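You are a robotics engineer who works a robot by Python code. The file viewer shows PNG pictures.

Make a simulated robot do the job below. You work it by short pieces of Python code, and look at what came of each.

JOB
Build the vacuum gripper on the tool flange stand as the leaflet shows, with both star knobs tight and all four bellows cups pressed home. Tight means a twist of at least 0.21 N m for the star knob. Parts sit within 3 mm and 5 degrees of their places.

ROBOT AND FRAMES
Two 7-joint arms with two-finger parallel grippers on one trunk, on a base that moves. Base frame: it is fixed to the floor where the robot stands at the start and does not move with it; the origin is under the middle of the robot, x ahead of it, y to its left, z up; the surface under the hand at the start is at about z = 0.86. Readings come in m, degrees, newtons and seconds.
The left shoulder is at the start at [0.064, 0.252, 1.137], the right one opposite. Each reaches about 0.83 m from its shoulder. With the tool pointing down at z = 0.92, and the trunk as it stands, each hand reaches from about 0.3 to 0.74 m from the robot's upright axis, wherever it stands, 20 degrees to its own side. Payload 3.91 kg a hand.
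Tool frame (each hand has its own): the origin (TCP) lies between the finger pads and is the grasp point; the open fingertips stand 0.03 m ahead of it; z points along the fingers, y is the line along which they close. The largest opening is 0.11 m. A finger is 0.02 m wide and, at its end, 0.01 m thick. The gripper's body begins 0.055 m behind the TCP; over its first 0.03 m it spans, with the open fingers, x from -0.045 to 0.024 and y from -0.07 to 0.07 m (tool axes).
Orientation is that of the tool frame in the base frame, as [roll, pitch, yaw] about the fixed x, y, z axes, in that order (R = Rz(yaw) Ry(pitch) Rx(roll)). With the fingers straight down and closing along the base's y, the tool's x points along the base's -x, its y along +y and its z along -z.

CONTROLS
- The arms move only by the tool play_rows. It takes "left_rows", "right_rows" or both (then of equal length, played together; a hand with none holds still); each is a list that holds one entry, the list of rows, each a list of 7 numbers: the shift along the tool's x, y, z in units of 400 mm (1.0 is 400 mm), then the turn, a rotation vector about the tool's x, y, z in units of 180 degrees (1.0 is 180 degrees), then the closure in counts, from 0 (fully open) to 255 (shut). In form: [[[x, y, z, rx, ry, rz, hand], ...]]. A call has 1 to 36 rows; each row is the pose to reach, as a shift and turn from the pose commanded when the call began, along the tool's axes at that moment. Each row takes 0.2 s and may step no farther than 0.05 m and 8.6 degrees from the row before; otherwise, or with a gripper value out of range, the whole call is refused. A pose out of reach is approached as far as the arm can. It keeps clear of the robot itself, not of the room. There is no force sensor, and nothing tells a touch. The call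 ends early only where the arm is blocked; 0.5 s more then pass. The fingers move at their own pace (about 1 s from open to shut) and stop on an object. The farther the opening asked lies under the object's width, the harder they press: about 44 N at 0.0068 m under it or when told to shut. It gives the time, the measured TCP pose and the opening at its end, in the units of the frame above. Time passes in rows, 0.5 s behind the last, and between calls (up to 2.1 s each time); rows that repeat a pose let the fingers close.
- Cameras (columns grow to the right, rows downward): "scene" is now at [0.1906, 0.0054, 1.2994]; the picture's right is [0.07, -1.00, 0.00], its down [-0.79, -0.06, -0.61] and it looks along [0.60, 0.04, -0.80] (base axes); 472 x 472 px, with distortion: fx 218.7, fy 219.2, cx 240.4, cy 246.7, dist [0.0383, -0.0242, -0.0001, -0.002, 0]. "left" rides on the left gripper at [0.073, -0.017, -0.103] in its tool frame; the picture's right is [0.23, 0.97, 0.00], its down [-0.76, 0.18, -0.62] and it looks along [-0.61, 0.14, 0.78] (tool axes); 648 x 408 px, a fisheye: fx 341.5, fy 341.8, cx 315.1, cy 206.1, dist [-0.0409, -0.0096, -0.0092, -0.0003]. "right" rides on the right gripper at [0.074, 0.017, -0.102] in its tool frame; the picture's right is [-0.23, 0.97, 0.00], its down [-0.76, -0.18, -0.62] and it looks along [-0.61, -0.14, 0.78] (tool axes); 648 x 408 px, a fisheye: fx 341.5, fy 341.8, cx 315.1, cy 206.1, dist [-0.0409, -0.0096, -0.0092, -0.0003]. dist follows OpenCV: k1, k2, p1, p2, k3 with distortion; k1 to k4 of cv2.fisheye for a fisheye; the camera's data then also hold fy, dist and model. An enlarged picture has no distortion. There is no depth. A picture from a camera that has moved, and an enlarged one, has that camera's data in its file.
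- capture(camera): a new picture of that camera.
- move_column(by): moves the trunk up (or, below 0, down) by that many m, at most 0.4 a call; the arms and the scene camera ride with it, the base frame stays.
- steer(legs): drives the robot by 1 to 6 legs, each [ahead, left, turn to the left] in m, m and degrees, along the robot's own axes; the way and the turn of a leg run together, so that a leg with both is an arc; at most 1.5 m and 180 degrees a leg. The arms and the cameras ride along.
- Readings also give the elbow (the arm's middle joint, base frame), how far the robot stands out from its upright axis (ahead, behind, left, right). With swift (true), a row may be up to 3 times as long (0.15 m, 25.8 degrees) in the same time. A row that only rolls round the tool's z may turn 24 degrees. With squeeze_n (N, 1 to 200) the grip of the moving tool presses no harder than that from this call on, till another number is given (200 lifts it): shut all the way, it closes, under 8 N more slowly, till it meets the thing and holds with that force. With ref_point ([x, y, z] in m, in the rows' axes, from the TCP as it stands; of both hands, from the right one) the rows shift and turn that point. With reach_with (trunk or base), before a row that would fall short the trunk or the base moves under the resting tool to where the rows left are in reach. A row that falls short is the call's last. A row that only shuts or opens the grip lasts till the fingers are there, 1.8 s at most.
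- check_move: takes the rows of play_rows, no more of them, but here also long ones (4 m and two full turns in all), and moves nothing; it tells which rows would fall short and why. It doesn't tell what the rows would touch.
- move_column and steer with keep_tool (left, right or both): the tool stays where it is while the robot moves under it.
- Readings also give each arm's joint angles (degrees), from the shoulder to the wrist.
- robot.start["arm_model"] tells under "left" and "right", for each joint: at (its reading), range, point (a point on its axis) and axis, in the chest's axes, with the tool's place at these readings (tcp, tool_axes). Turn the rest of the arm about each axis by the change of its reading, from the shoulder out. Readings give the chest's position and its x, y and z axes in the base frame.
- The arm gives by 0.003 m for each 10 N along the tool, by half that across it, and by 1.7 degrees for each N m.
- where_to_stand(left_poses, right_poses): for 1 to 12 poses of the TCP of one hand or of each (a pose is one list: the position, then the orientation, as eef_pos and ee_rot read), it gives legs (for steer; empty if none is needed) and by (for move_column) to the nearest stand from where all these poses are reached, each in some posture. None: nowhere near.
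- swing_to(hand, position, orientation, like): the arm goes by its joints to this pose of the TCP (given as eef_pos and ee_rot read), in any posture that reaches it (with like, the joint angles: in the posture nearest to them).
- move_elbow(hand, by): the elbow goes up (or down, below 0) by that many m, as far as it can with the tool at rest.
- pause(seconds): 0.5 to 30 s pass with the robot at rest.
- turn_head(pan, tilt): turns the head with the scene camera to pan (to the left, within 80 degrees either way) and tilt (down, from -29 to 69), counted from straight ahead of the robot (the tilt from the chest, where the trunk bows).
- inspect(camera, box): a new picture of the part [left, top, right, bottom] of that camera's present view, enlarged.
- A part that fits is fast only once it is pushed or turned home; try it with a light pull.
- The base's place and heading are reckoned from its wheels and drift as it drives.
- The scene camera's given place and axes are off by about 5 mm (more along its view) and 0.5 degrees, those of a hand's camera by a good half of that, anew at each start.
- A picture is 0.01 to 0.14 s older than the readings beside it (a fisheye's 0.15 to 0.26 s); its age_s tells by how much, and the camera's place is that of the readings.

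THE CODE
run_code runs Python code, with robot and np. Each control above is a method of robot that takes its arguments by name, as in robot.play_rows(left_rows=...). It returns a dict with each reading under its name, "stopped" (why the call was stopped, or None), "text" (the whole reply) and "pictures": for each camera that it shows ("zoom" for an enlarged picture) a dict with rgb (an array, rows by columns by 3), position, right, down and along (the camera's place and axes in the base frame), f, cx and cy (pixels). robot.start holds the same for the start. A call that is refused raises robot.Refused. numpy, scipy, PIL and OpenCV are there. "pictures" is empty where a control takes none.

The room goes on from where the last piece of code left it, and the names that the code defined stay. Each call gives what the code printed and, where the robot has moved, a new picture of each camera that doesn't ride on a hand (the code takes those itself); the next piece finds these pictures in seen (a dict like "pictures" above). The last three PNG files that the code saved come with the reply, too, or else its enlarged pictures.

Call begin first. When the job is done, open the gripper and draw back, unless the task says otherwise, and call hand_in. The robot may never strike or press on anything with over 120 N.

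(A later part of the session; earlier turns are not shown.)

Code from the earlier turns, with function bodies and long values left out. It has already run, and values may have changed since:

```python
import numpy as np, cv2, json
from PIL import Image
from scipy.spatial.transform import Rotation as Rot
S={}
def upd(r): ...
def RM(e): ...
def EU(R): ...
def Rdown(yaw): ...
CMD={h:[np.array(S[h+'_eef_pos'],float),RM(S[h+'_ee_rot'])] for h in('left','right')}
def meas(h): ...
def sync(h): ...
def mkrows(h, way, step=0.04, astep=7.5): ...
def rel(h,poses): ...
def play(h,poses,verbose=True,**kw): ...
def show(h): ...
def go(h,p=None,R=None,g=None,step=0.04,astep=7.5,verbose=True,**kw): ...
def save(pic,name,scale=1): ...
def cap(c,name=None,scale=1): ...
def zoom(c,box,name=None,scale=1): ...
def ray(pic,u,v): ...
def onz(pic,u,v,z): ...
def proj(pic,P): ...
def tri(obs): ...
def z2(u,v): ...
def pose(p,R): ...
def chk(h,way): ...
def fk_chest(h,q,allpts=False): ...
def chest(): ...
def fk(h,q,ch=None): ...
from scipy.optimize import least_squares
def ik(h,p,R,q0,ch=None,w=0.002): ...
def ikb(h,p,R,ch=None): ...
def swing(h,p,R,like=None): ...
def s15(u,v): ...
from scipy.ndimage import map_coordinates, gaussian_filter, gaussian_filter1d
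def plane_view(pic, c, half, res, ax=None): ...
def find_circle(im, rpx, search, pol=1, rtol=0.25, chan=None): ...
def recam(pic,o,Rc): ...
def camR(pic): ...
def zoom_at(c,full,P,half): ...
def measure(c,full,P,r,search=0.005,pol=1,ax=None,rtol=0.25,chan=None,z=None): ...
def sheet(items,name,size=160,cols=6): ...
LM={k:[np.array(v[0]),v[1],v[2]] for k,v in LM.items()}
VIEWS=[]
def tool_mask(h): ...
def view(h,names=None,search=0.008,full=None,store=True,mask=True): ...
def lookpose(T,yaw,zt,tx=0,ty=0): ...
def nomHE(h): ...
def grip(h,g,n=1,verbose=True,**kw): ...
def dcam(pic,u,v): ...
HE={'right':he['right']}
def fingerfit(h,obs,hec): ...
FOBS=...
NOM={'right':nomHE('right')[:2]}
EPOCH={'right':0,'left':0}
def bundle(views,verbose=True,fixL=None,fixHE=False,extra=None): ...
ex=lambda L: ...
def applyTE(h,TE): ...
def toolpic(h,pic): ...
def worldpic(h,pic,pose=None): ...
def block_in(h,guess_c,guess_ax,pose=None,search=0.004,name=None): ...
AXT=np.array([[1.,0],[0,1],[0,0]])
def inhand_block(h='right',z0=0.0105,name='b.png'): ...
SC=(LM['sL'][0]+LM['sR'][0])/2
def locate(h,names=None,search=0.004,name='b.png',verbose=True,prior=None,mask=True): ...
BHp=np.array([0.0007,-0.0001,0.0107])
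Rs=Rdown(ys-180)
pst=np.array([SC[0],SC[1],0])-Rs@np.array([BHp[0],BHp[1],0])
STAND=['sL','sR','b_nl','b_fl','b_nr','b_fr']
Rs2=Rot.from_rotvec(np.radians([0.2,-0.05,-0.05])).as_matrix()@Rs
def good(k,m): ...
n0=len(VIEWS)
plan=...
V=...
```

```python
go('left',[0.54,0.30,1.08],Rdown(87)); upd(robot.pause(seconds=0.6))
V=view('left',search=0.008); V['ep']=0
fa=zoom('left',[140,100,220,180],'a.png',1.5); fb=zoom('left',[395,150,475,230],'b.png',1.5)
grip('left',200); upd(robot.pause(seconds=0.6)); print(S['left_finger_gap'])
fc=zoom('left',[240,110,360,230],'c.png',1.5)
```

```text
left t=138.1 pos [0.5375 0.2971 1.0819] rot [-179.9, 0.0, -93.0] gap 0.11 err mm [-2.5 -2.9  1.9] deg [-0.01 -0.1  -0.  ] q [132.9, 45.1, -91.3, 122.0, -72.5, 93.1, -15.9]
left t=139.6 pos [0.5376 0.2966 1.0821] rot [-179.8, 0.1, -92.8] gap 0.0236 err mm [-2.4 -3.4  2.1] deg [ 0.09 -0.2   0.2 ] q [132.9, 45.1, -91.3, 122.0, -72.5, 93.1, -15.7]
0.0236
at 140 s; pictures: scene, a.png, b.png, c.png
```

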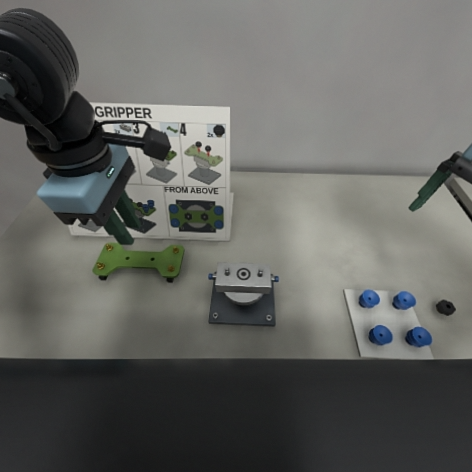

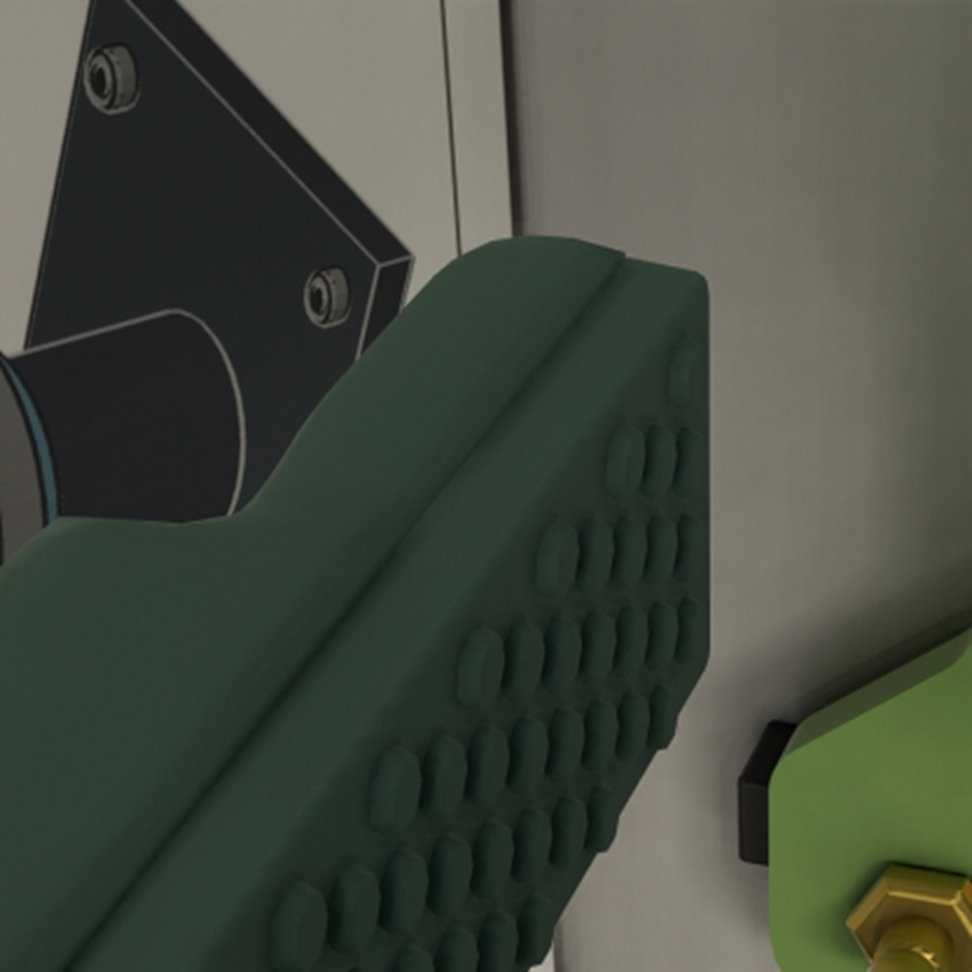

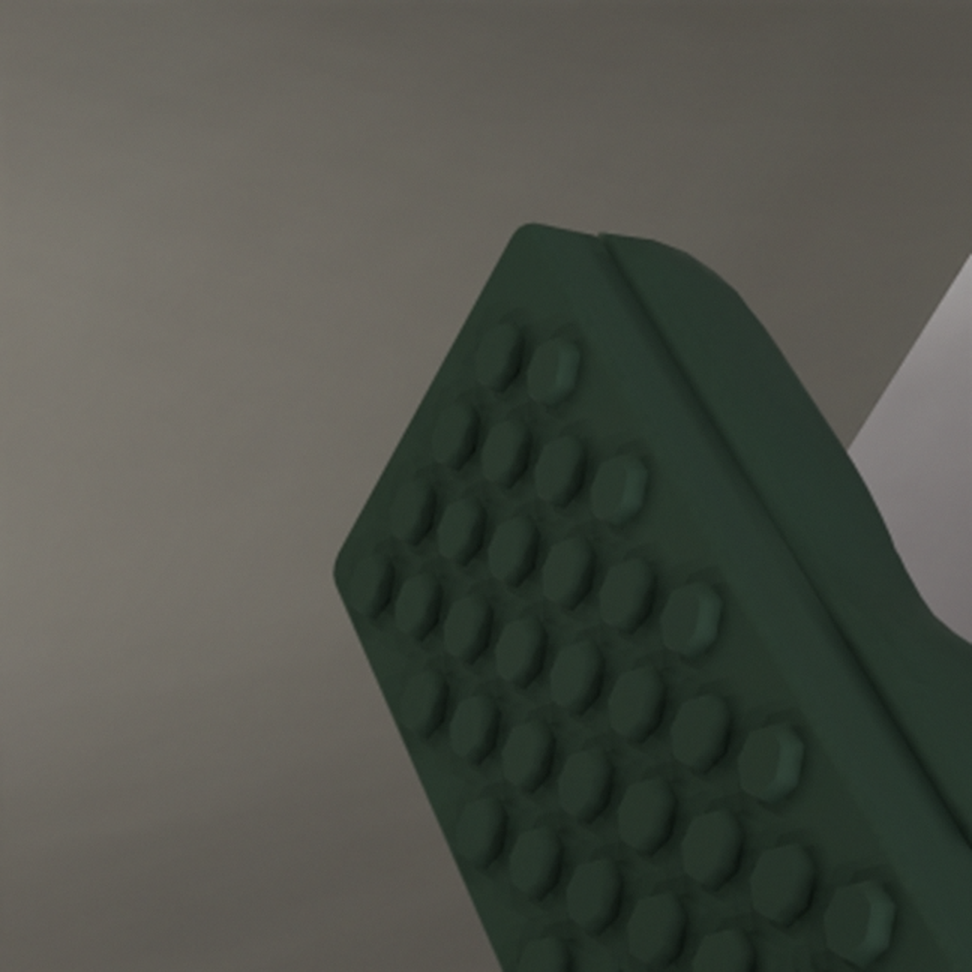

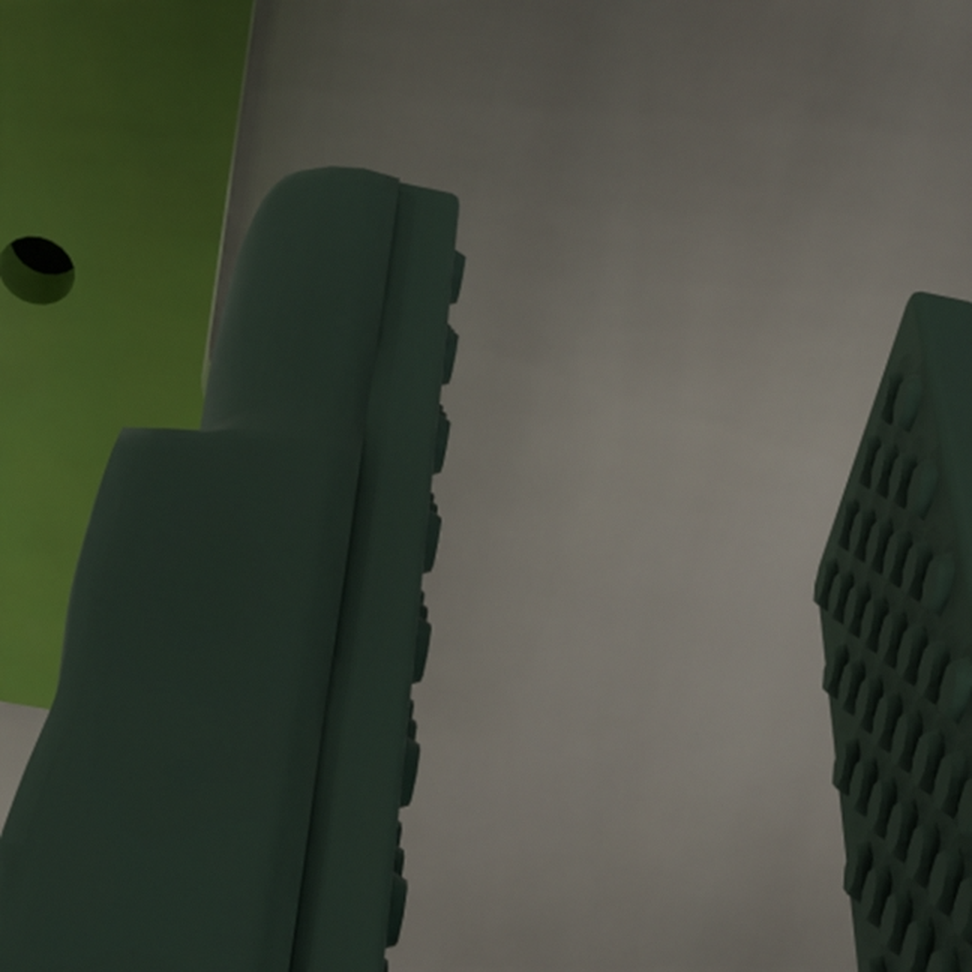

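```python
FOBS['left']=[(dcam(fa,*s15(709,274)),-1,0.11,1),(dcam(fa,*s15(709,666)),-1,0.11,0),(dcam(fb,*s15(519,220)),1,0.11,1),(dcam(fb,*s15(330,572)),1,0.11,0),(dcam(fc,*s15(461,194)),-1,0.0236,1),(dcam(fc,*s15(911,290)),1,0.0236,1)]
NOM['left']=nomHE('left')[:2]
he,L,T,TE=bundle(VIEWS,extra=ex)
```

```text
left HE t [ 0.0737 -0.0187 -0.0997] d [-0.0484 -2.1542  2.5763] [-0.0696 -0.2004  0.1563] sd [0.2461 0.1872 1.076 ] [0.0531 0.0578 0.0547] finger [-0.0036 -0.0181 30.0606  0.7237  9.7613]
right HE t [ 0.0762  0.016  -0.1034] d [ 2.8778 -1.4022 -1.0669] [0.097  0.0966 0.3353] sd [0.2145 0.1757 1.0656] [0.0442 0.0519 0.0554] finger [ 0.0259 -0.0272 30.2841  0.7344  9.6378]
b_nl [0.4627 0.1698 0.874 ] 11
b_fl [0.5547 0.1664 0.8743] 12
b_fr [0.5506 0.0544 0.8742] 10
b_nr [0.4585 0.0578 0.8741] 8
sL [0.5078 0.142  0.9926] 10
sR [0.5055 0.0821 0.9925] 12
dot [0.5064 0.1124 0.9746] 7
c1 [ 0.4929 -0.1519  0.896 ] 6
c2 [ 0.4903 -0.2242  0.8957] 4
c3 [ 0.4209 -0.1493  0.8958] 5
c4 [ 0.4182 -0.2214  0.8958] 4
p1 [0.5947 0.3289 0.8816] 7
p2 [0.5969 0.3888 0.8817] 7
rms 0.03821248715743693 []
cmd offset ('left', 0) [-1.9761 -3.3534  0.0626] [ 0.0142 -0.2519  0.0687]
cmd offset ('right', 0) [-2.6896 -2.2076  1.6274] [ 0.1673 -0.1516  0.165 ]
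cmd offset ('right', 1) [ 0.3204 -0.3371 -0.2529] [-0.1514 -0.0091 -0.0016]
r vis-meas [ 1.5   0.1  -1.1   0.04 -0.07 -0.07]  vis-cmd [-0.1  -0.3  -0.7  -0.14 -0.12 -0.13]
r vis-meas [-0.4   0.7  -1.1   0.05 -0.04  0.02]  vis-cmd [ 0.3   0.2  -0.1   0.09  0.18  0.15]
r vis-meas [ 0.8   0.3   0.2  -0.05 -0.01 -0.01]  vis-cmd [ 0.    0.1   0.1   0.08 -0.16 -0.08]
r vis-meas [ 0.9   0.4   0.2  -0.07 -0.   -0.01]  vis-cmd [ 0.1   0.2   0.2   0.06 -0.15 -0.07]
r vis-meas [ 0.5  -1.1   0.8   0.    0.03  0.04]  vis-cmd [ 0.6  -1.5   0.5  -0.32  0.02  0.07]
r vis-meas [-0.6  -0.1   0.7   0.04  0.06  0.02]  vis-cmd [-0.3  -0.4  -0.1  -0.14 -0.01 -0.16]
r vis-meas [ 0.6  -0.7   0.1   0.   -0.02 -0.14]  vis-cmd [-0.6   0.5  -0.5   0.19  0.05  0.2 ]
r vis-meas [-1.    0.9  -0.2   0.02  0.04 -0.  ]  vis-cmd [ 0.5   1.5  -0.6  -0.02  0.03 -0.07]
r vis-meas [-1.1  -0.5   0.   -0.07 -0.    0.04]  vis-cmd [ 0.5  -0.2   0.4  -0.04  0.13  0.18]
r vis-meas [ 0.3  -0.   -0.7  -0.08 -0.09  0.11]  vis-cmd [-1.1  -0.1   0.8   0.17 -0.01  0.14]
r vis-meas [ 0.1   0.5   1.2  -0.05 -0.01 -0.06]  vis-cmd [ 0. -0. -0. -0. -0. -0.]
l vis-meas [ 0.   -0.5   0.3   0.04  0.01 -0.  ]  vis-cmd [ 0.    0.7  -0.1   0.01 -0.04 -0.17]
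l vis-meas [-1.5   0.2  -0.1   0.04  0.02 -0.08]  vis-cmd [ 0.5   0.3  -2.3   0.01 -0.03 -0.25]
l vis-meas [1.   0.1  0.2  0.09 0.02 0.12]  vis-cmd [-0.8  -0.8   0.2   0.04 -0.15  0.05]
l vis-meas [-0.7   0.2  -0.3   0.02  0.04  0.11]  vis-cmd [ 0.3   0.1   0.4  -0.13 -0.09  0.14]
l vis-meas [-0.2  -0.3   0.8   0.09  0.05 -0.04]  vis-cmd [ 0.3  -0.8   0.1  -0.08  0.14  0.09]
l vis-meas [0.7  0.3  0.3  0.02 0.01 0.05]  vis-cmd [-0.4   0.4  -0.5   0.04  0.12 -0.12]
l vis-meas [-0.6   0.1  -0.4   0.04 -0.07 -0.07]  vis-cmd [ 0.3   0.7   0.7  -0.   -0.04  0.06]
l vis-meas [-0.3  -0.5  -1.3  -0.11  0.04 -0.04]  vis-cmd [-0.3  -0.5   0.5  -0.03  0.08  0.09]
at 140 s; pictures: none, as the robot has not moved
```

```python
HE.update(he)
for k in L: LM[k][0]=L[k].copy()
applyTE('left',TE)
SC=(LM['sL'][0]+LM['sR'][0])/2
PC=(LM['p1'][0]+LM['p2'][0])/2; dp=LM['p2'][0]-LM['p1'][0]; yp=np.degrees(np.arctan2(dp[1],dp[0])); print(PC,yp,np.linalg.norm(dp))
Rp=Rdown(yp)
go('left',[PC[0],PC[1]-0.03,0.99],Rp,g=100,step=0.025); upd(robot.pause(seconds=0.8))
p,R,V=locate('left',['p1','p2']); pic=worldpic('left',V['pic'],(p,R)); save(pic,'a.png',1.5)
im,f=plane_view(zoom_at('left',pic,PC,0.1),PC,0.11,0.00025); Image.fromarray(im).save('c.png')
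```

```text
[0.5958 0.3588 0.8816] 87.9135297729543 0.05987784001823952
left t=141.8 pos [0.5963 0.3305 0.9908] rot [179.9, 0.0, -92.3] gap 0.0661 err mm [0.5 1.7 0.8] deg [ 0.    0.1  -0.21] q [122.0, 47.4, -96.7, 114.1, -85.5, 87.1, -26.3]
 vis [0.5952 0.3297 0.9908] vis-cmd mm [-0.61  0.81  0.77] deg [-0.01  0.03 -0.25] sd [0.3  0.25 0.48] ['p1', 'p2'] maxres 1.0
at 143 s; pictures: scene, b.png, a.png, c.png
```

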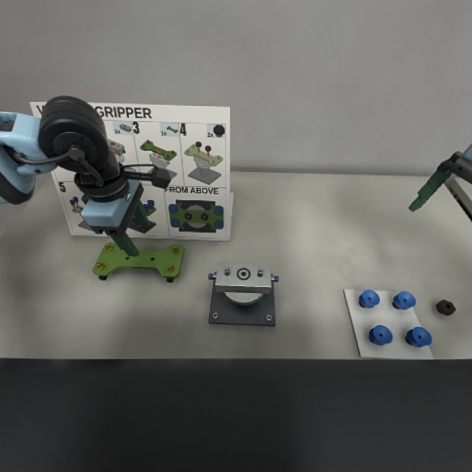

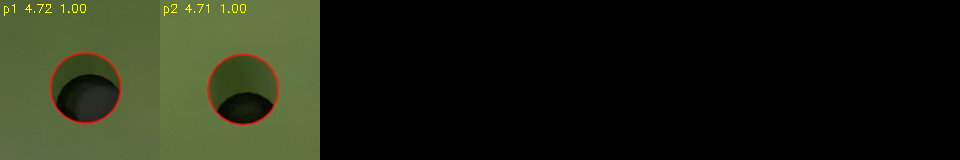

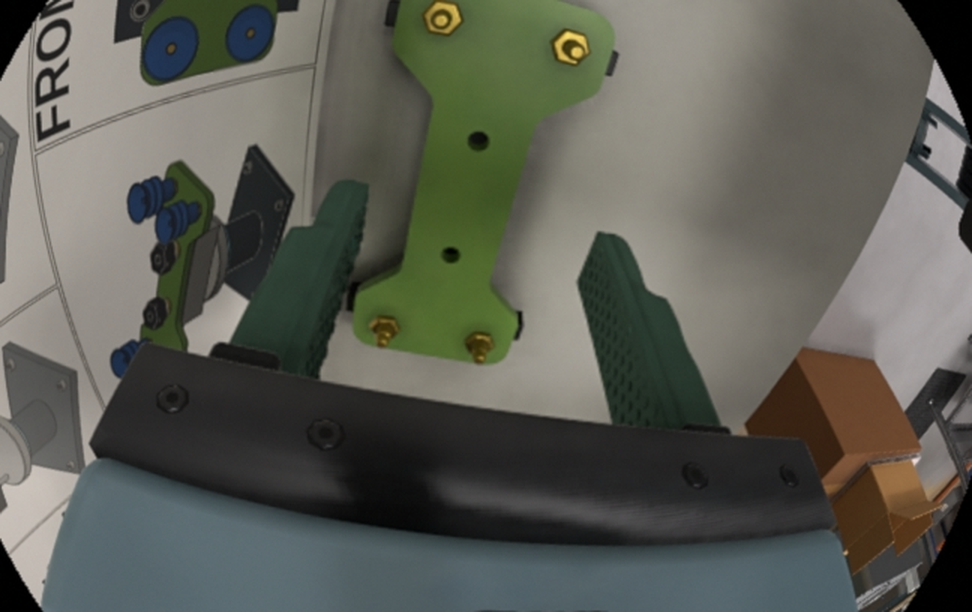

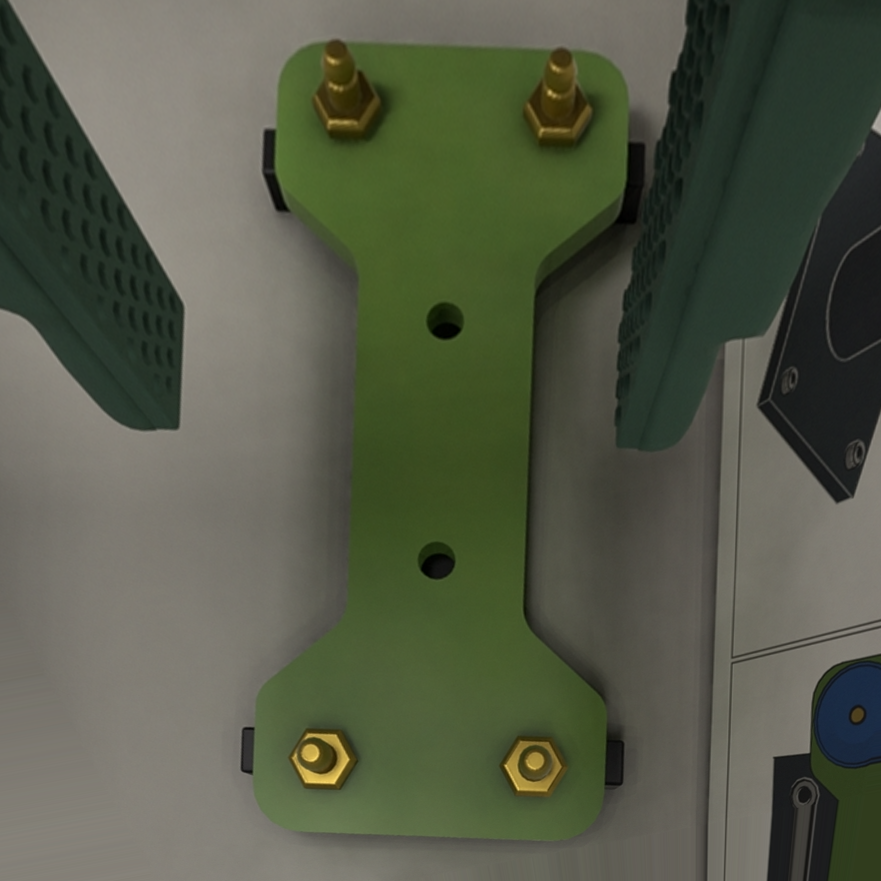

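```python
for k in('p1','p2'):
    P=LM[k][0]; z=zoom_at('left',pic,P,0.008); o=pic['position']; u=(P-o)*[1,1,0]; D=np.linalg.norm(u); u/=D; Hh=o[2]-P[2]
    s=np.arange(-0.007,0.007,0.00005); uv=proj(z,P+np.outer(s,u)); g=map_coordinates(z['rgb'][...,1].astype(float),[uv[:,1],uv[:,0]],order=1); d=gaussian_filter1d(g,2,order=1)
    i0=np.argmin(np.where(s<-0.003,d,0)); i1=np.argmax(np.where((s>-0.003)&(s<0.0035),d,0)); i2=np.argmax(np.where(s>0.0038,d,0))
    print(k,s[i0],s[i1],s[i2],'thickness',Hh*((D+s[i2])/(D+s[i1])-1))
sc=cap('scene'); save(zoom('scene',[85,225,195,295]),'a.png',2)
```

```text
p1 -0.004750000000000014 0.001749999999999947 0.004749999999999929 thickness 0.008122748729905111
p2 -0.004700000000000014 -0.0004000000000000401 0.004699999999999929 thickness 0.007956256243481365
at 143 s; pictures: a.png
```

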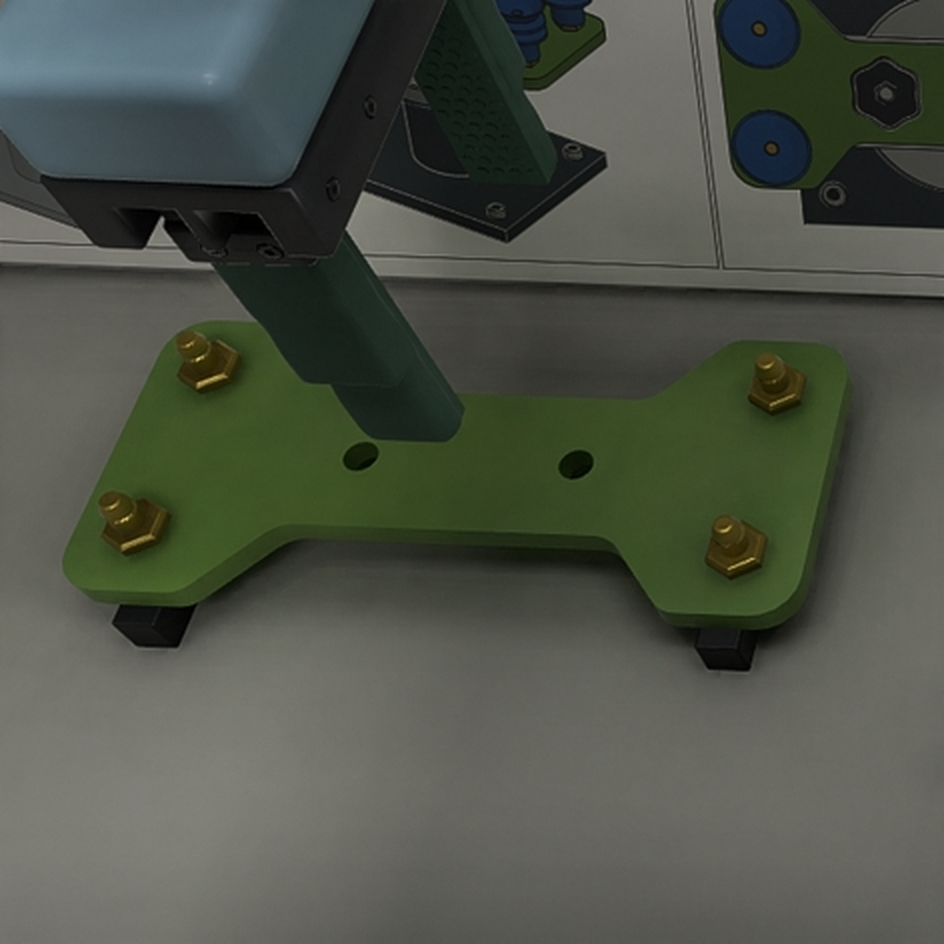

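```python
LM['p1'][1]=LM['p2'][1]=0.00475
go('left',[PC[0],PC[1],0.96],Rp,step=0.015)
go('left',[PC[0],PC[1],0.93],Rp,step=0.01); upd(robot.pause(seconds=0.8))
p,R,V=locate('left',['p1','p2']); save(V['pic'],'a.png',1.5)
ok=all(good(k,m) for k,m in V['obs'].items()) and len(V['obs'])==2
if ok:
    e=p-CMD['left'][0]
    go('left',np.array([PC[0],PC[1],0.9035])-e*[1,1,0.5],Rp,step=0.005); upd(robot.pause(seconds=0.8))
    p,R,V=locate('left',['p1','p2']); save(V['pic'],'a.png',1.5); print('plate in tool',R.T@(PC-p)*1e3)
```

```text
left t=143.5 pos [0.5959 0.3606 0.9617] rot [-180.0, 0.0, -92.3] gap 0.0661 err mm [0.1 1.8 1.7] deg [-0.   -0.   -0.21] q [120.9, 51.6, -100.0, 114.4, -88.3, 83.9, -30.2]
left t=144.6 pos [0.5969 0.3606 0.9304] rot [-180.0, 0.0, -92.3] gap 0.0661 err mm [1.1 1.8 0.4] deg [-0.   -0.   -0.21] q [117.5, 51.4, -101.3, 114.0, -91.9, 81.2, -29.9]
 vis [0.5962 0.3599 0.9305] vis-cmd mm [0.4  1.04 0.55] deg [-0.01  0.   -0.26] sd [0.15 0.15 0.32] ['p1', 'p2'] maxres 1.0
left t=147.0 pos [0.5966 0.3588 0.9033] rot [-180.0, 0.0, -92.3] gap 0.0661 err mm [1.2 1.  0.1] deg [-0.   -0.   -0.21] q [114.4, 50.6, -102.3, 113.2, -94.9, 78.7, -29.4]
 vis [0.5961 0.3575 0.9035] vis-cmd mm [ 0.72 -0.33  0.26] deg [-0.01 -0.   -0.25] sd [0.09 0.15 0.3 ] ['p1', 'p2'] maxres 1.0
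plate in tool [-1.3505  0.3735 21.8512]
at 148 s; pictures: scene, b.png, a.png
```

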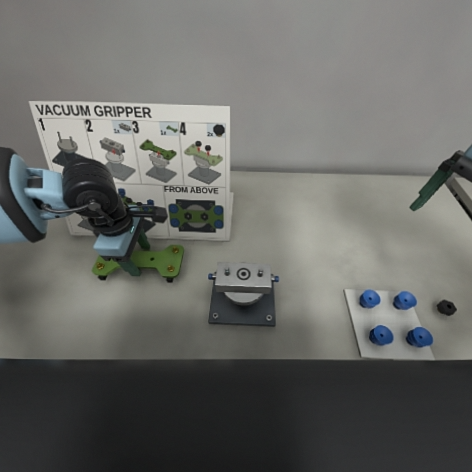

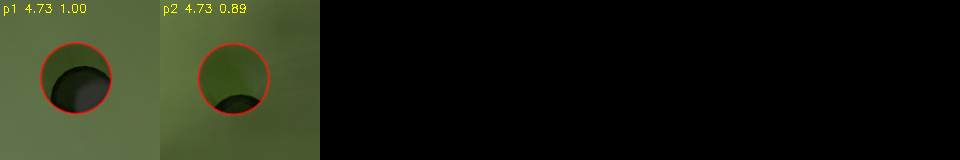

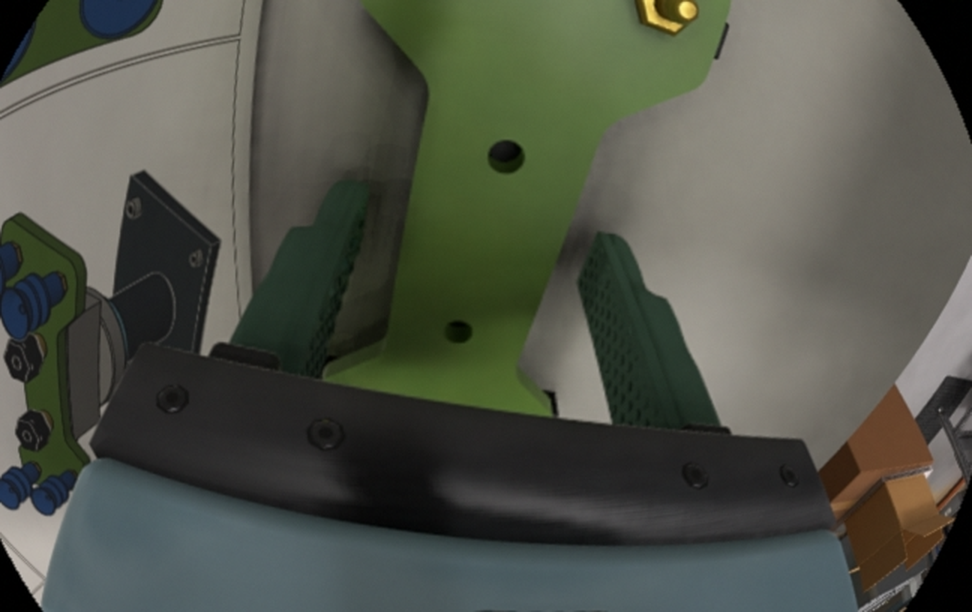

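```python
go('left',CMD['left'][0]+[-0.0002,0.0008,-0.0005],Rp,step=0.005)
grip('left',145); grip('left',255,n=2)
def inhand_plate(h='left',z0=0.0214,name='b.png'):
    tp=toolpic(h,cap(h))
    ms=[measure(h,tp,np.array([s,0,z0]),0.00475,0.004,1,ax=AXT) for s in(0.03,-0.03)]
    sheet([('%.2f %.2f'%(m['r']*1e3,m['inl']),m['vis']) for m in ms],name,200,2)
    for m in ms: print('  ',m['P']*1e3,'r %.3f'%(m['r']*1e3),m['inl'])
    d=ms[0]['P']-ms[1]['P']; t=HE[h][0]; k=0.06/np.linalg.norm(d); c=t+k*((ms[0]['P']+ms[1]['P'])/2-t)
    print('  plate in tool',c*1e3,'yaw',np.degrees(np.arctan2(d[1],d[0]))); return c,np.arctan2(d[1],d[0]),tp
inhand_plate()
go('left',CMD['left'][0]+[0,0,0.02],step=0.004); upd(robot.pause(seconds=0.8))
PH,pa,tp=inhand_plate(); save(tp,'a.png',1.5)
save(zoom('scene',[85,215,195,295]),'c.png',2)
```

```text
left t=148.2 pos [0.5947 0.3574 0.902 ] rot [-180.0, 0.0, -92.3] gap 0.0661 err mm [-0.5 -1.2 -0.7] deg [-0.   -0.   -0.21] q [114.3, 50.6, -102.4, 113.4, -95.1, 78.7, -29.2]
left t=148.8 pos [0.5944 0.3589 0.903 ] rot [-179.9, 0.0, -92.1] gap 0.0474 err mm [-0.8  0.3  0.3] deg [-0.   -0.1  -0.01] q [114.3, 50.7, -102.4, 113.4, -95.1, 78.7, -29.0]
left t=149.6 pos [0.5944 0.3588 0.903 ] rot [-179.8, 0.0, -92.1] gap 0.0431 err mm [-0.8  0.2  0.3] deg [-0.01 -0.2  -0.01] q [114.3, 50.7, -102.4, 113.5, -95.1, 78.6, -28.9]
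   [29.0694  0.0536 21.4   ] r 4.766 1.0
   [-31.1389   0.0127  21.4   ] r 4.765 1.0
  plate in tool [-0.7764 -0.0318 20.9813] yaw 0.03884185647390376
left t=151.1 pos [0.5948 0.3587 0.9244] rot [-179.8, 0.0, -92.1] gap 0.0431 err mm [-0.4  0.1  1.7] deg [-0.01 -0.2  -0.01] q [118.8, 51.3, -102.8, 114.6, -91.9, 80.1, -29.0]
   [29.0701  0.059  21.4   ] r 4.757 0.8888888888888888
   [-31.1354   0.016   21.4   ] r 4.764 0.9583333333333334
  plate in tool [-0.7776 -0.0267 20.9866] yaw 0.040990134161680805
at 152 s; pictures: scene, b.png, a.png, c.png
```

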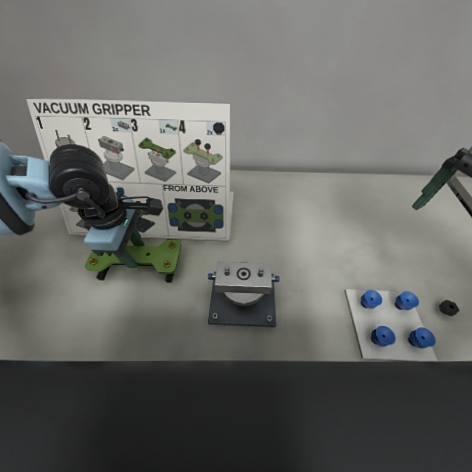

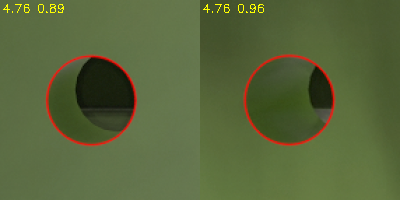

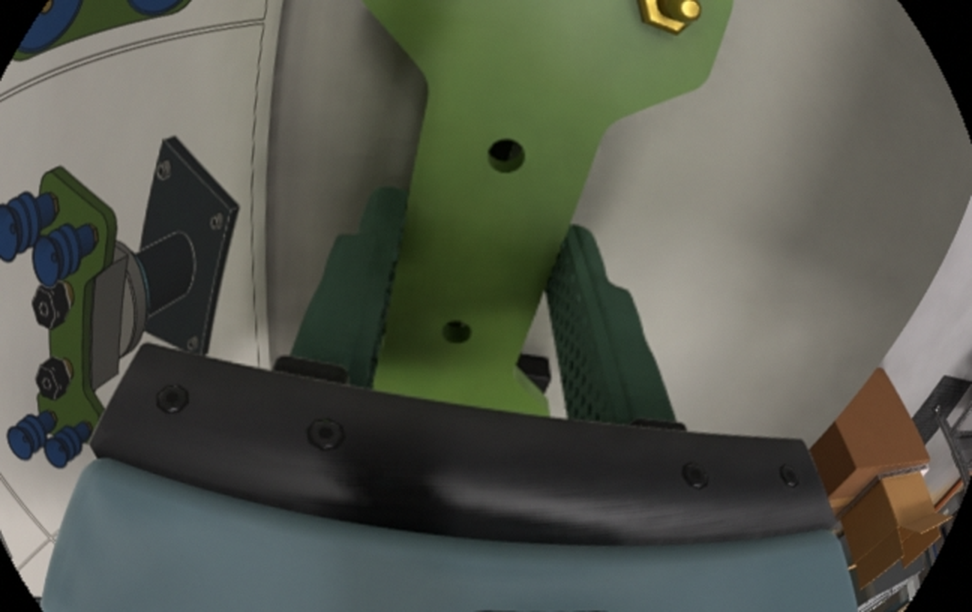

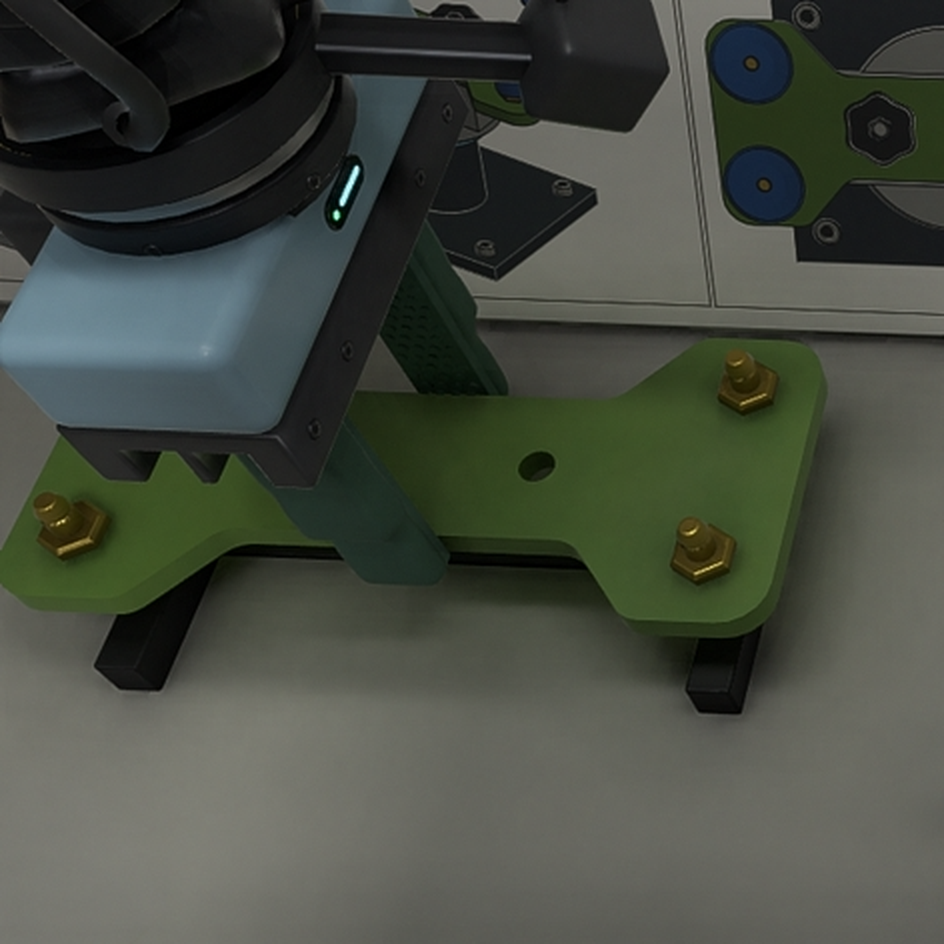

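```python
ds=LM['sL'][0]-LM['sR'][0]; ys=np.degrees(np.arctan2(ds[1],ds[0])); print(ys); ys=87.93
Rq=Rdown(ys)@Rot.from_euler('z',-pa).as_matrix()
pq=SC*[1,1,0]-Rq@(PH*[1,1,0]); print(pq)
go('left',[0.58,0.355,1.05],Rq,step=0.015)
go('left',[pq[0]-0.02,pq[1]+0.1,1.05],Rq,step=0.02)
go('left',[pq[0]-0.045,pq[1],1.04],Rq,step=0.012); upd(robot.pause(seconds=0.8))
p,R,V=locate('left',STAND+['dot'],mask=False); save(V['pic'],'a.png',1.5)
PH2,pa2,tp=inhand_plate(name='c.png')
```

```text
87.8863476335724
[0.5066 0.1113 0.    ]
left t=154.0 pos [0.5813 0.3543 1.0513] rot [-179.9, 0.0, -92.1] gap 0.0431 err mm [ 1.3 -0.7  1.3] deg [-0.   -0.1  -0.07] q [129.3, 51.9, -93.9, 116.0, -78.4, 93.0, -28.1]
left t=156.3 pos [0.4851 0.2131 1.052 ] rot [-179.8, 0.1, -92.1] gap 0.0431 err mm [-1.5  1.8  2. ] deg [ 0.09 -0.2  -0.07] q [129.6, 31.3, -89.7, 127.5, -74.7, 88.7, 3.9]
left t=158.4 pos [0.462  0.1126 1.0402] rot [-179.9, 0.1, -92.1] gap 0.0431 err mm [0.4 1.3 0.2] deg [ 0.1  -0.1  -0.07] q [128.6, 12.1, -89.5, 119.1, -76.2, 86.4, 14.4]
 vis [0.4619 0.1123 1.0402] vis-cmd mm [0.26 1.03 0.17] deg [ 0.01 -0.13 -0.05] sd [0.21 0.24 0.68] ['sR', 'dot'] maxres 0.5
   [29.2627  0.1891 21.4   ] r 4.802 0.4583333333333333
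   [-31.3115   0.0134  21.4   ] r 4.621 0.6111111111111112
  plate in tool [-0.3162 -0.0775 20.2519] yaw 0.16624610440116072
at 159 s; pictures: scene, b.png, a.png, c.png
```

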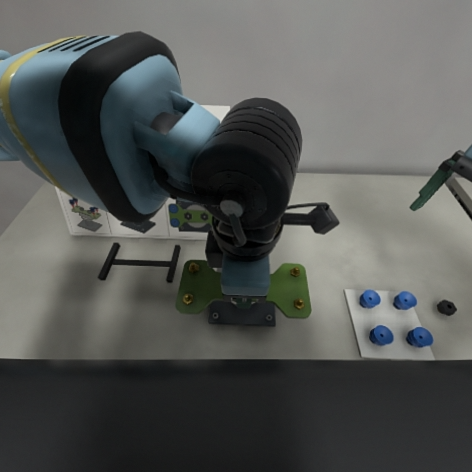

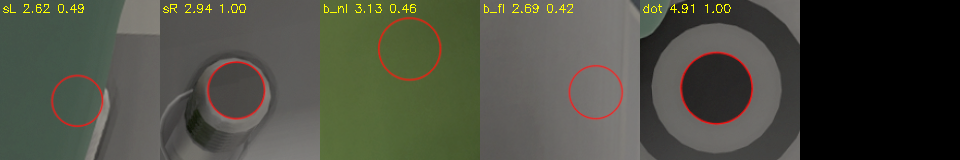

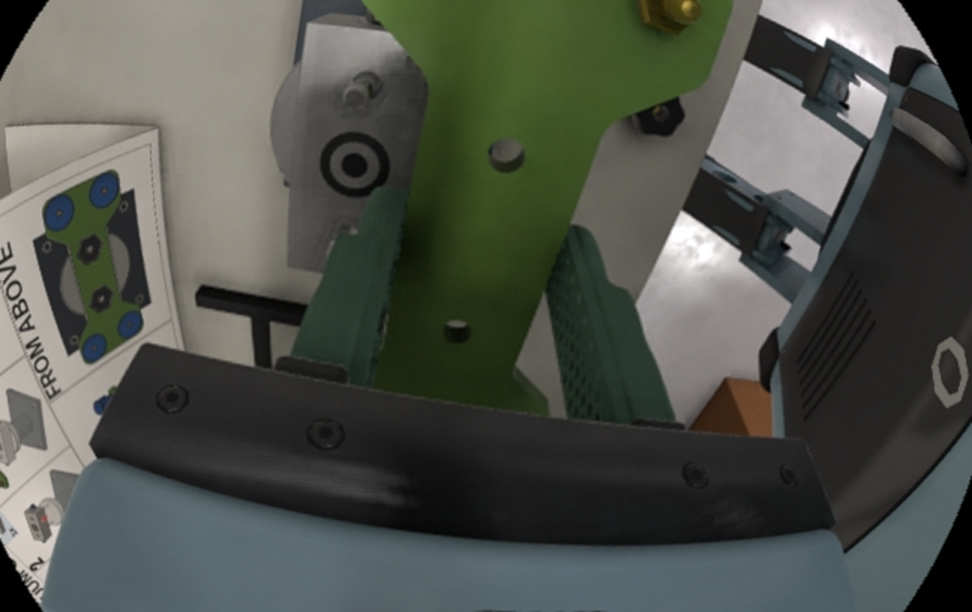

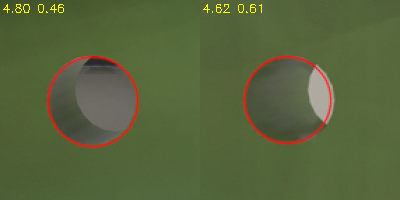

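```python
off=np.array([0.0003,0.0009,0.0002])
go('left',np.array([pq[0],pq[1],1.035])-off,Rq,step=0.008)
go('left',np.array([pq[0],pq[1],1.0255])-off,Rq,step=0.003); upd(robot.pause(seconds=0.8))
raw=cap('left'); pic=worldpic('left',raw,(CMD['left'][0]+off,Rq))
def overlay(z,circles,name,scale=1.5):
    im=cv2.resize(z['rgb'],None,fx=scale,fy=scale,interpolation=cv2.INTER_CUBIC); im=np.clip(255*(im/255.)**0.75,0,255).astype(np.uint8); th=np.linspace(0,2*np.pi,60)
    for c,r,col in circles:
        uv=proj(z,np.array(c)+np.stack([r*np.cos(th),r*np.sin(th),0*th],1)); cv2.polylines(im,[np.round(((uv+0.5)*scale-0.5)*16).astype(np.int32)],True,col,1,cv2.LINE_AA,4)
    Image.fromarray(im).save(name)
pc=CMD['left'][0]+off
hR=pc+Rq@(PH+[0.03,0,0]); hL=pc+Rq@(PH+[-0.03,0,0])
overlay(zoom_at('left',pic,hR,0.01),[(hR,0.00475,(255,0,0)),(LM['sR'][0],0.003,(255,255,0))],'a.png',1)
save(raw,'b.png',1.5)
save(zoom('scene',[175,245,315,325]),'c.png',2)
```

```text
left t=160.9 pos [0.5048 0.1119 1.0347] rot [-179.9, 0.1, -92.1] gap 0.0431 err mm [-1.5  1.5 -0.1] deg [ 0.1  -0.1  -0.07] q [126.8, 13.0, -90.7, 112.0, -78.0, 87.5, 6.5]
left t=162.2 pos [0.5064 0.1104 1.0254] rot [-179.9, 0.0, -92.1] gap 0.0431 err mm [0.1 0.  0.1] deg [-0.   -0.1  -0.07] q [126.0, 12.7, -91.5, 112.2, -79.2, 86.8, 6.9]
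at 163 s; pictures: scene, a.png, b.png, c.png
```

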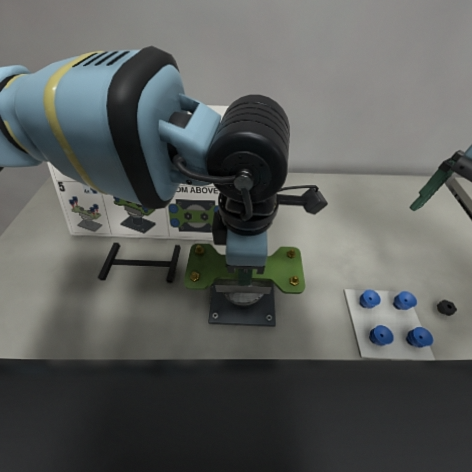

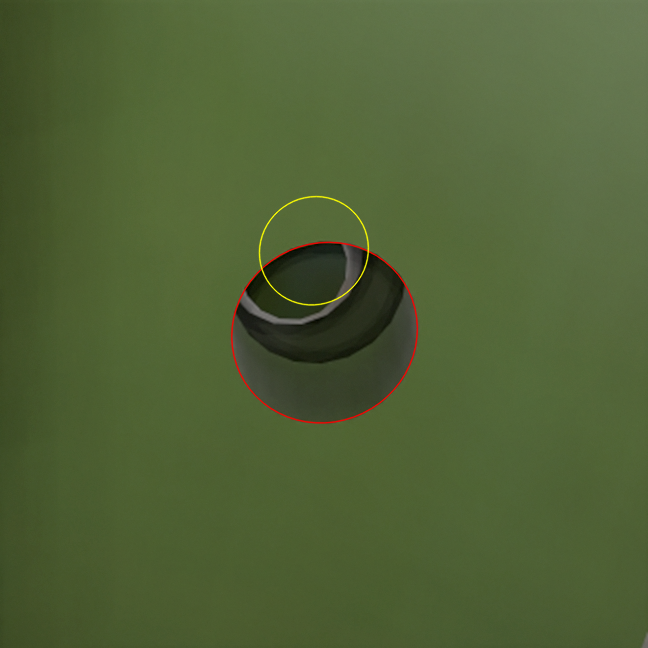

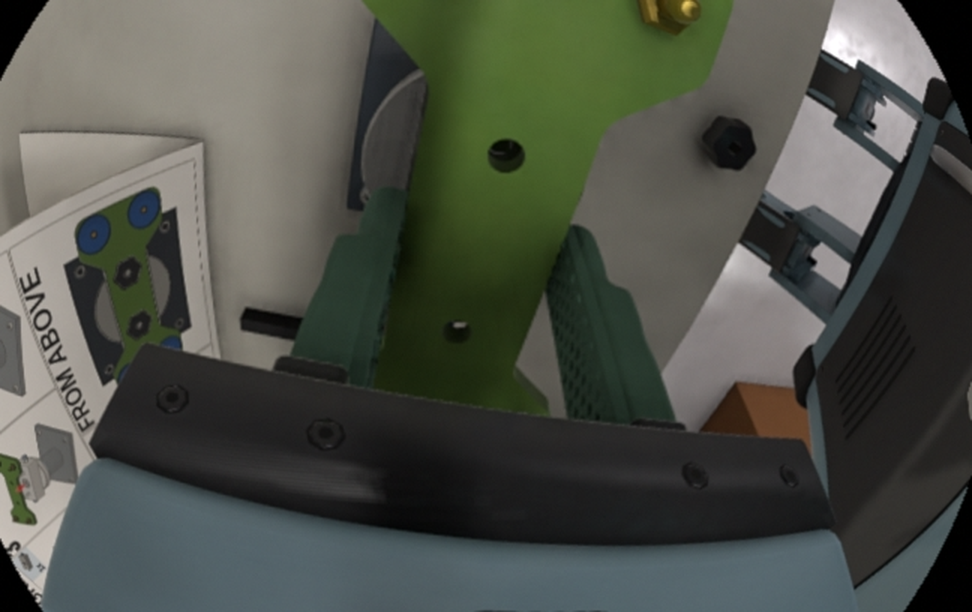

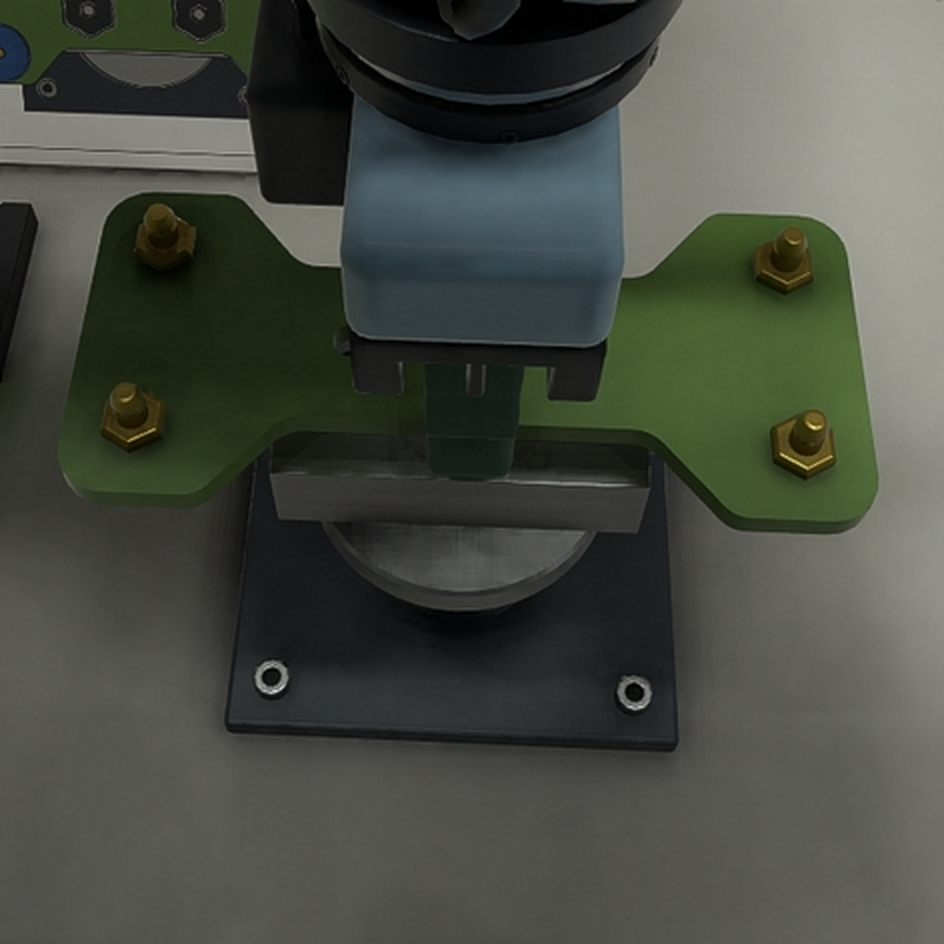

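```python
z=zoom_at('left',pic,hR,0.01)
pts=[(247,297),(262,312),(290,318),(318,313),(338,296),(348,270),(343,247)]
Q=np.array([onz(z,*q,0.9925) for q in pts]); s=least_squares(lambda c:np.hypot(*(Q[:,:2]-c).T)-0.003,LM['sR'][0][:2],x_scale=1e-3); d=s.x-LM['sR'][0][:2]; print(d*1e3,s.fun*1e3)
off[:2]-=d; print(off)
go('left',np.array([pq[0],pq[1],1.024])-off,Rq,step=0.003); upd(robot.pause(seconds=0.8))
def platecheck(zc,name='a.png'):
    pc=np.array([pq[0],pq[1],zc]); pic=worldpic('left',cap('left'),(pc,Rq)); hR=pc+Rq@(PH+[0.03,0,0]); hL=pc+Rq@(PH+[-0.03,0,0])
    overlay(zoom_at('left',pic,hR,0.01),[(hR,0.00475,(255,0,0)),(LM['sR'][0],0.003,(255,255,0))],name,1)
    overlay(zoom_at('left',pic,hL,0.01),[(hL,0.00475,(255,0,0)),(LM['sL'][0],0.003,(255,255,0))],'b.png',1)
platecheck(1.024)
```

```text
[0.9069 1.0786] [ 0.0267  0.0367 -0.1043  0.005   0.0472  0.0599 -0.0673]
[-0.0006 -0.0002  0.0002]
left t=163.5 pos [0.5056 0.112  1.0237] rot [-179.9, 0.0, -92.1] gap 0.0431 err mm [-1.6  0.5 -0.1] deg [-0.   -0.1  -0.07] q [125.8, 13.0, -91.6, 112.5, -79.4, 86.7, 6.8]
at 164 s; pictures: scene, a.png, b.png
```

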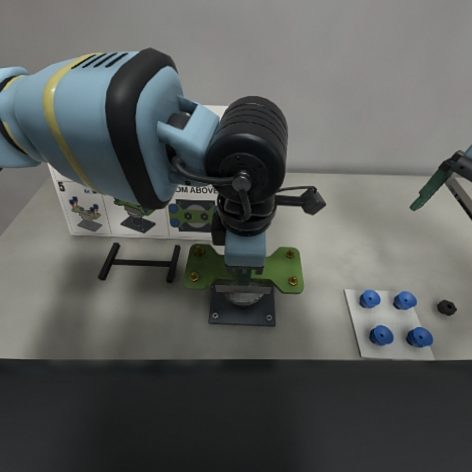

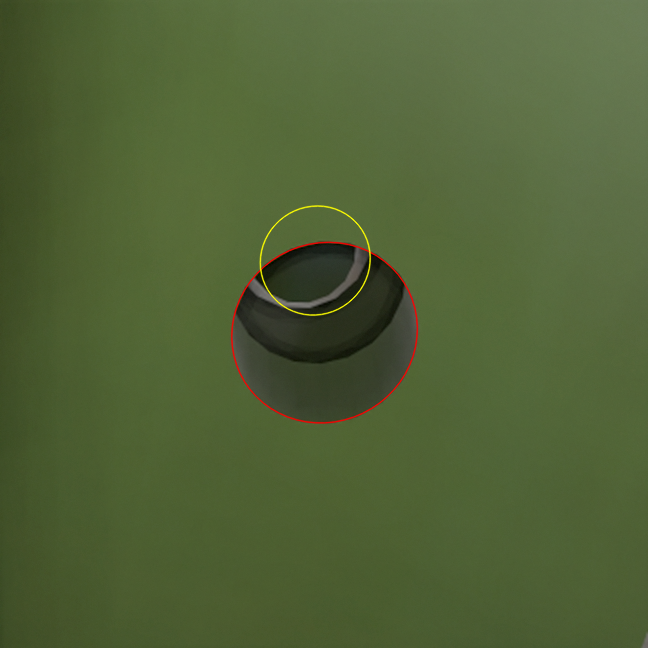

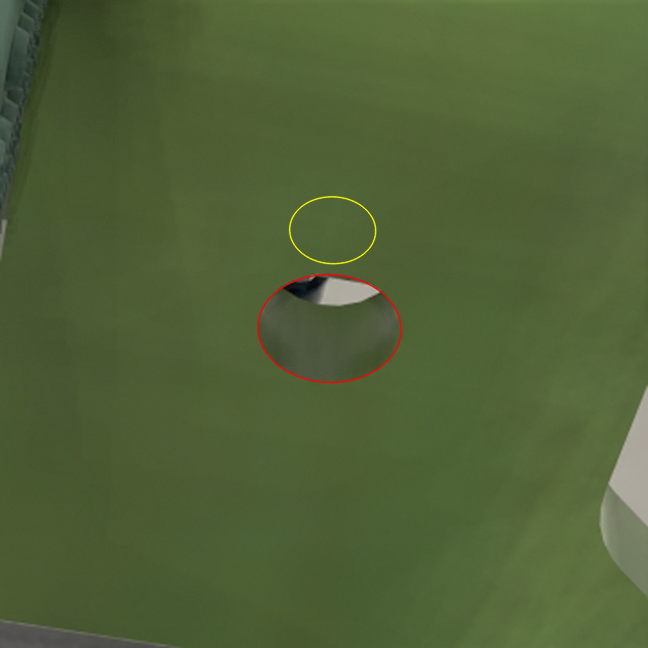

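```python
off[:2]-=[0.0006,-0.0005]
go('left',np.array([pq[0],pq[1],1.021])-off,Rq,step=0.001)
go('left',np.array([pq[0],pq[1],1.017])-off,Rq,step=0.001); upd(robot.pause(seconds=0.6))
platecheck(1.017)
```

```text
left t=165.2 pos [0.5061 0.111  1.0218] rot [-179.9, 0.0, -92.1] gap 0.0431 err mm [-1.7  0.   1. ] deg [-0.   -0.1  -0.07] q [125.5, 12.9, -91.9, 112.2, -79.8, 86.6, 6.7]
left t=166.2 pos [0.5065 0.1105 1.0174] rot [-179.8, 0.0, -92.1] gap 0.0431 err mm [-1.3 -0.5  0.6] deg [-0.01 -0.2  -0.07] q [125.2, 12.7, -92.2, 112.2, -80.2, 86.3, 6.7]
at 167 s; pictures: scene, a.png, b.png
```

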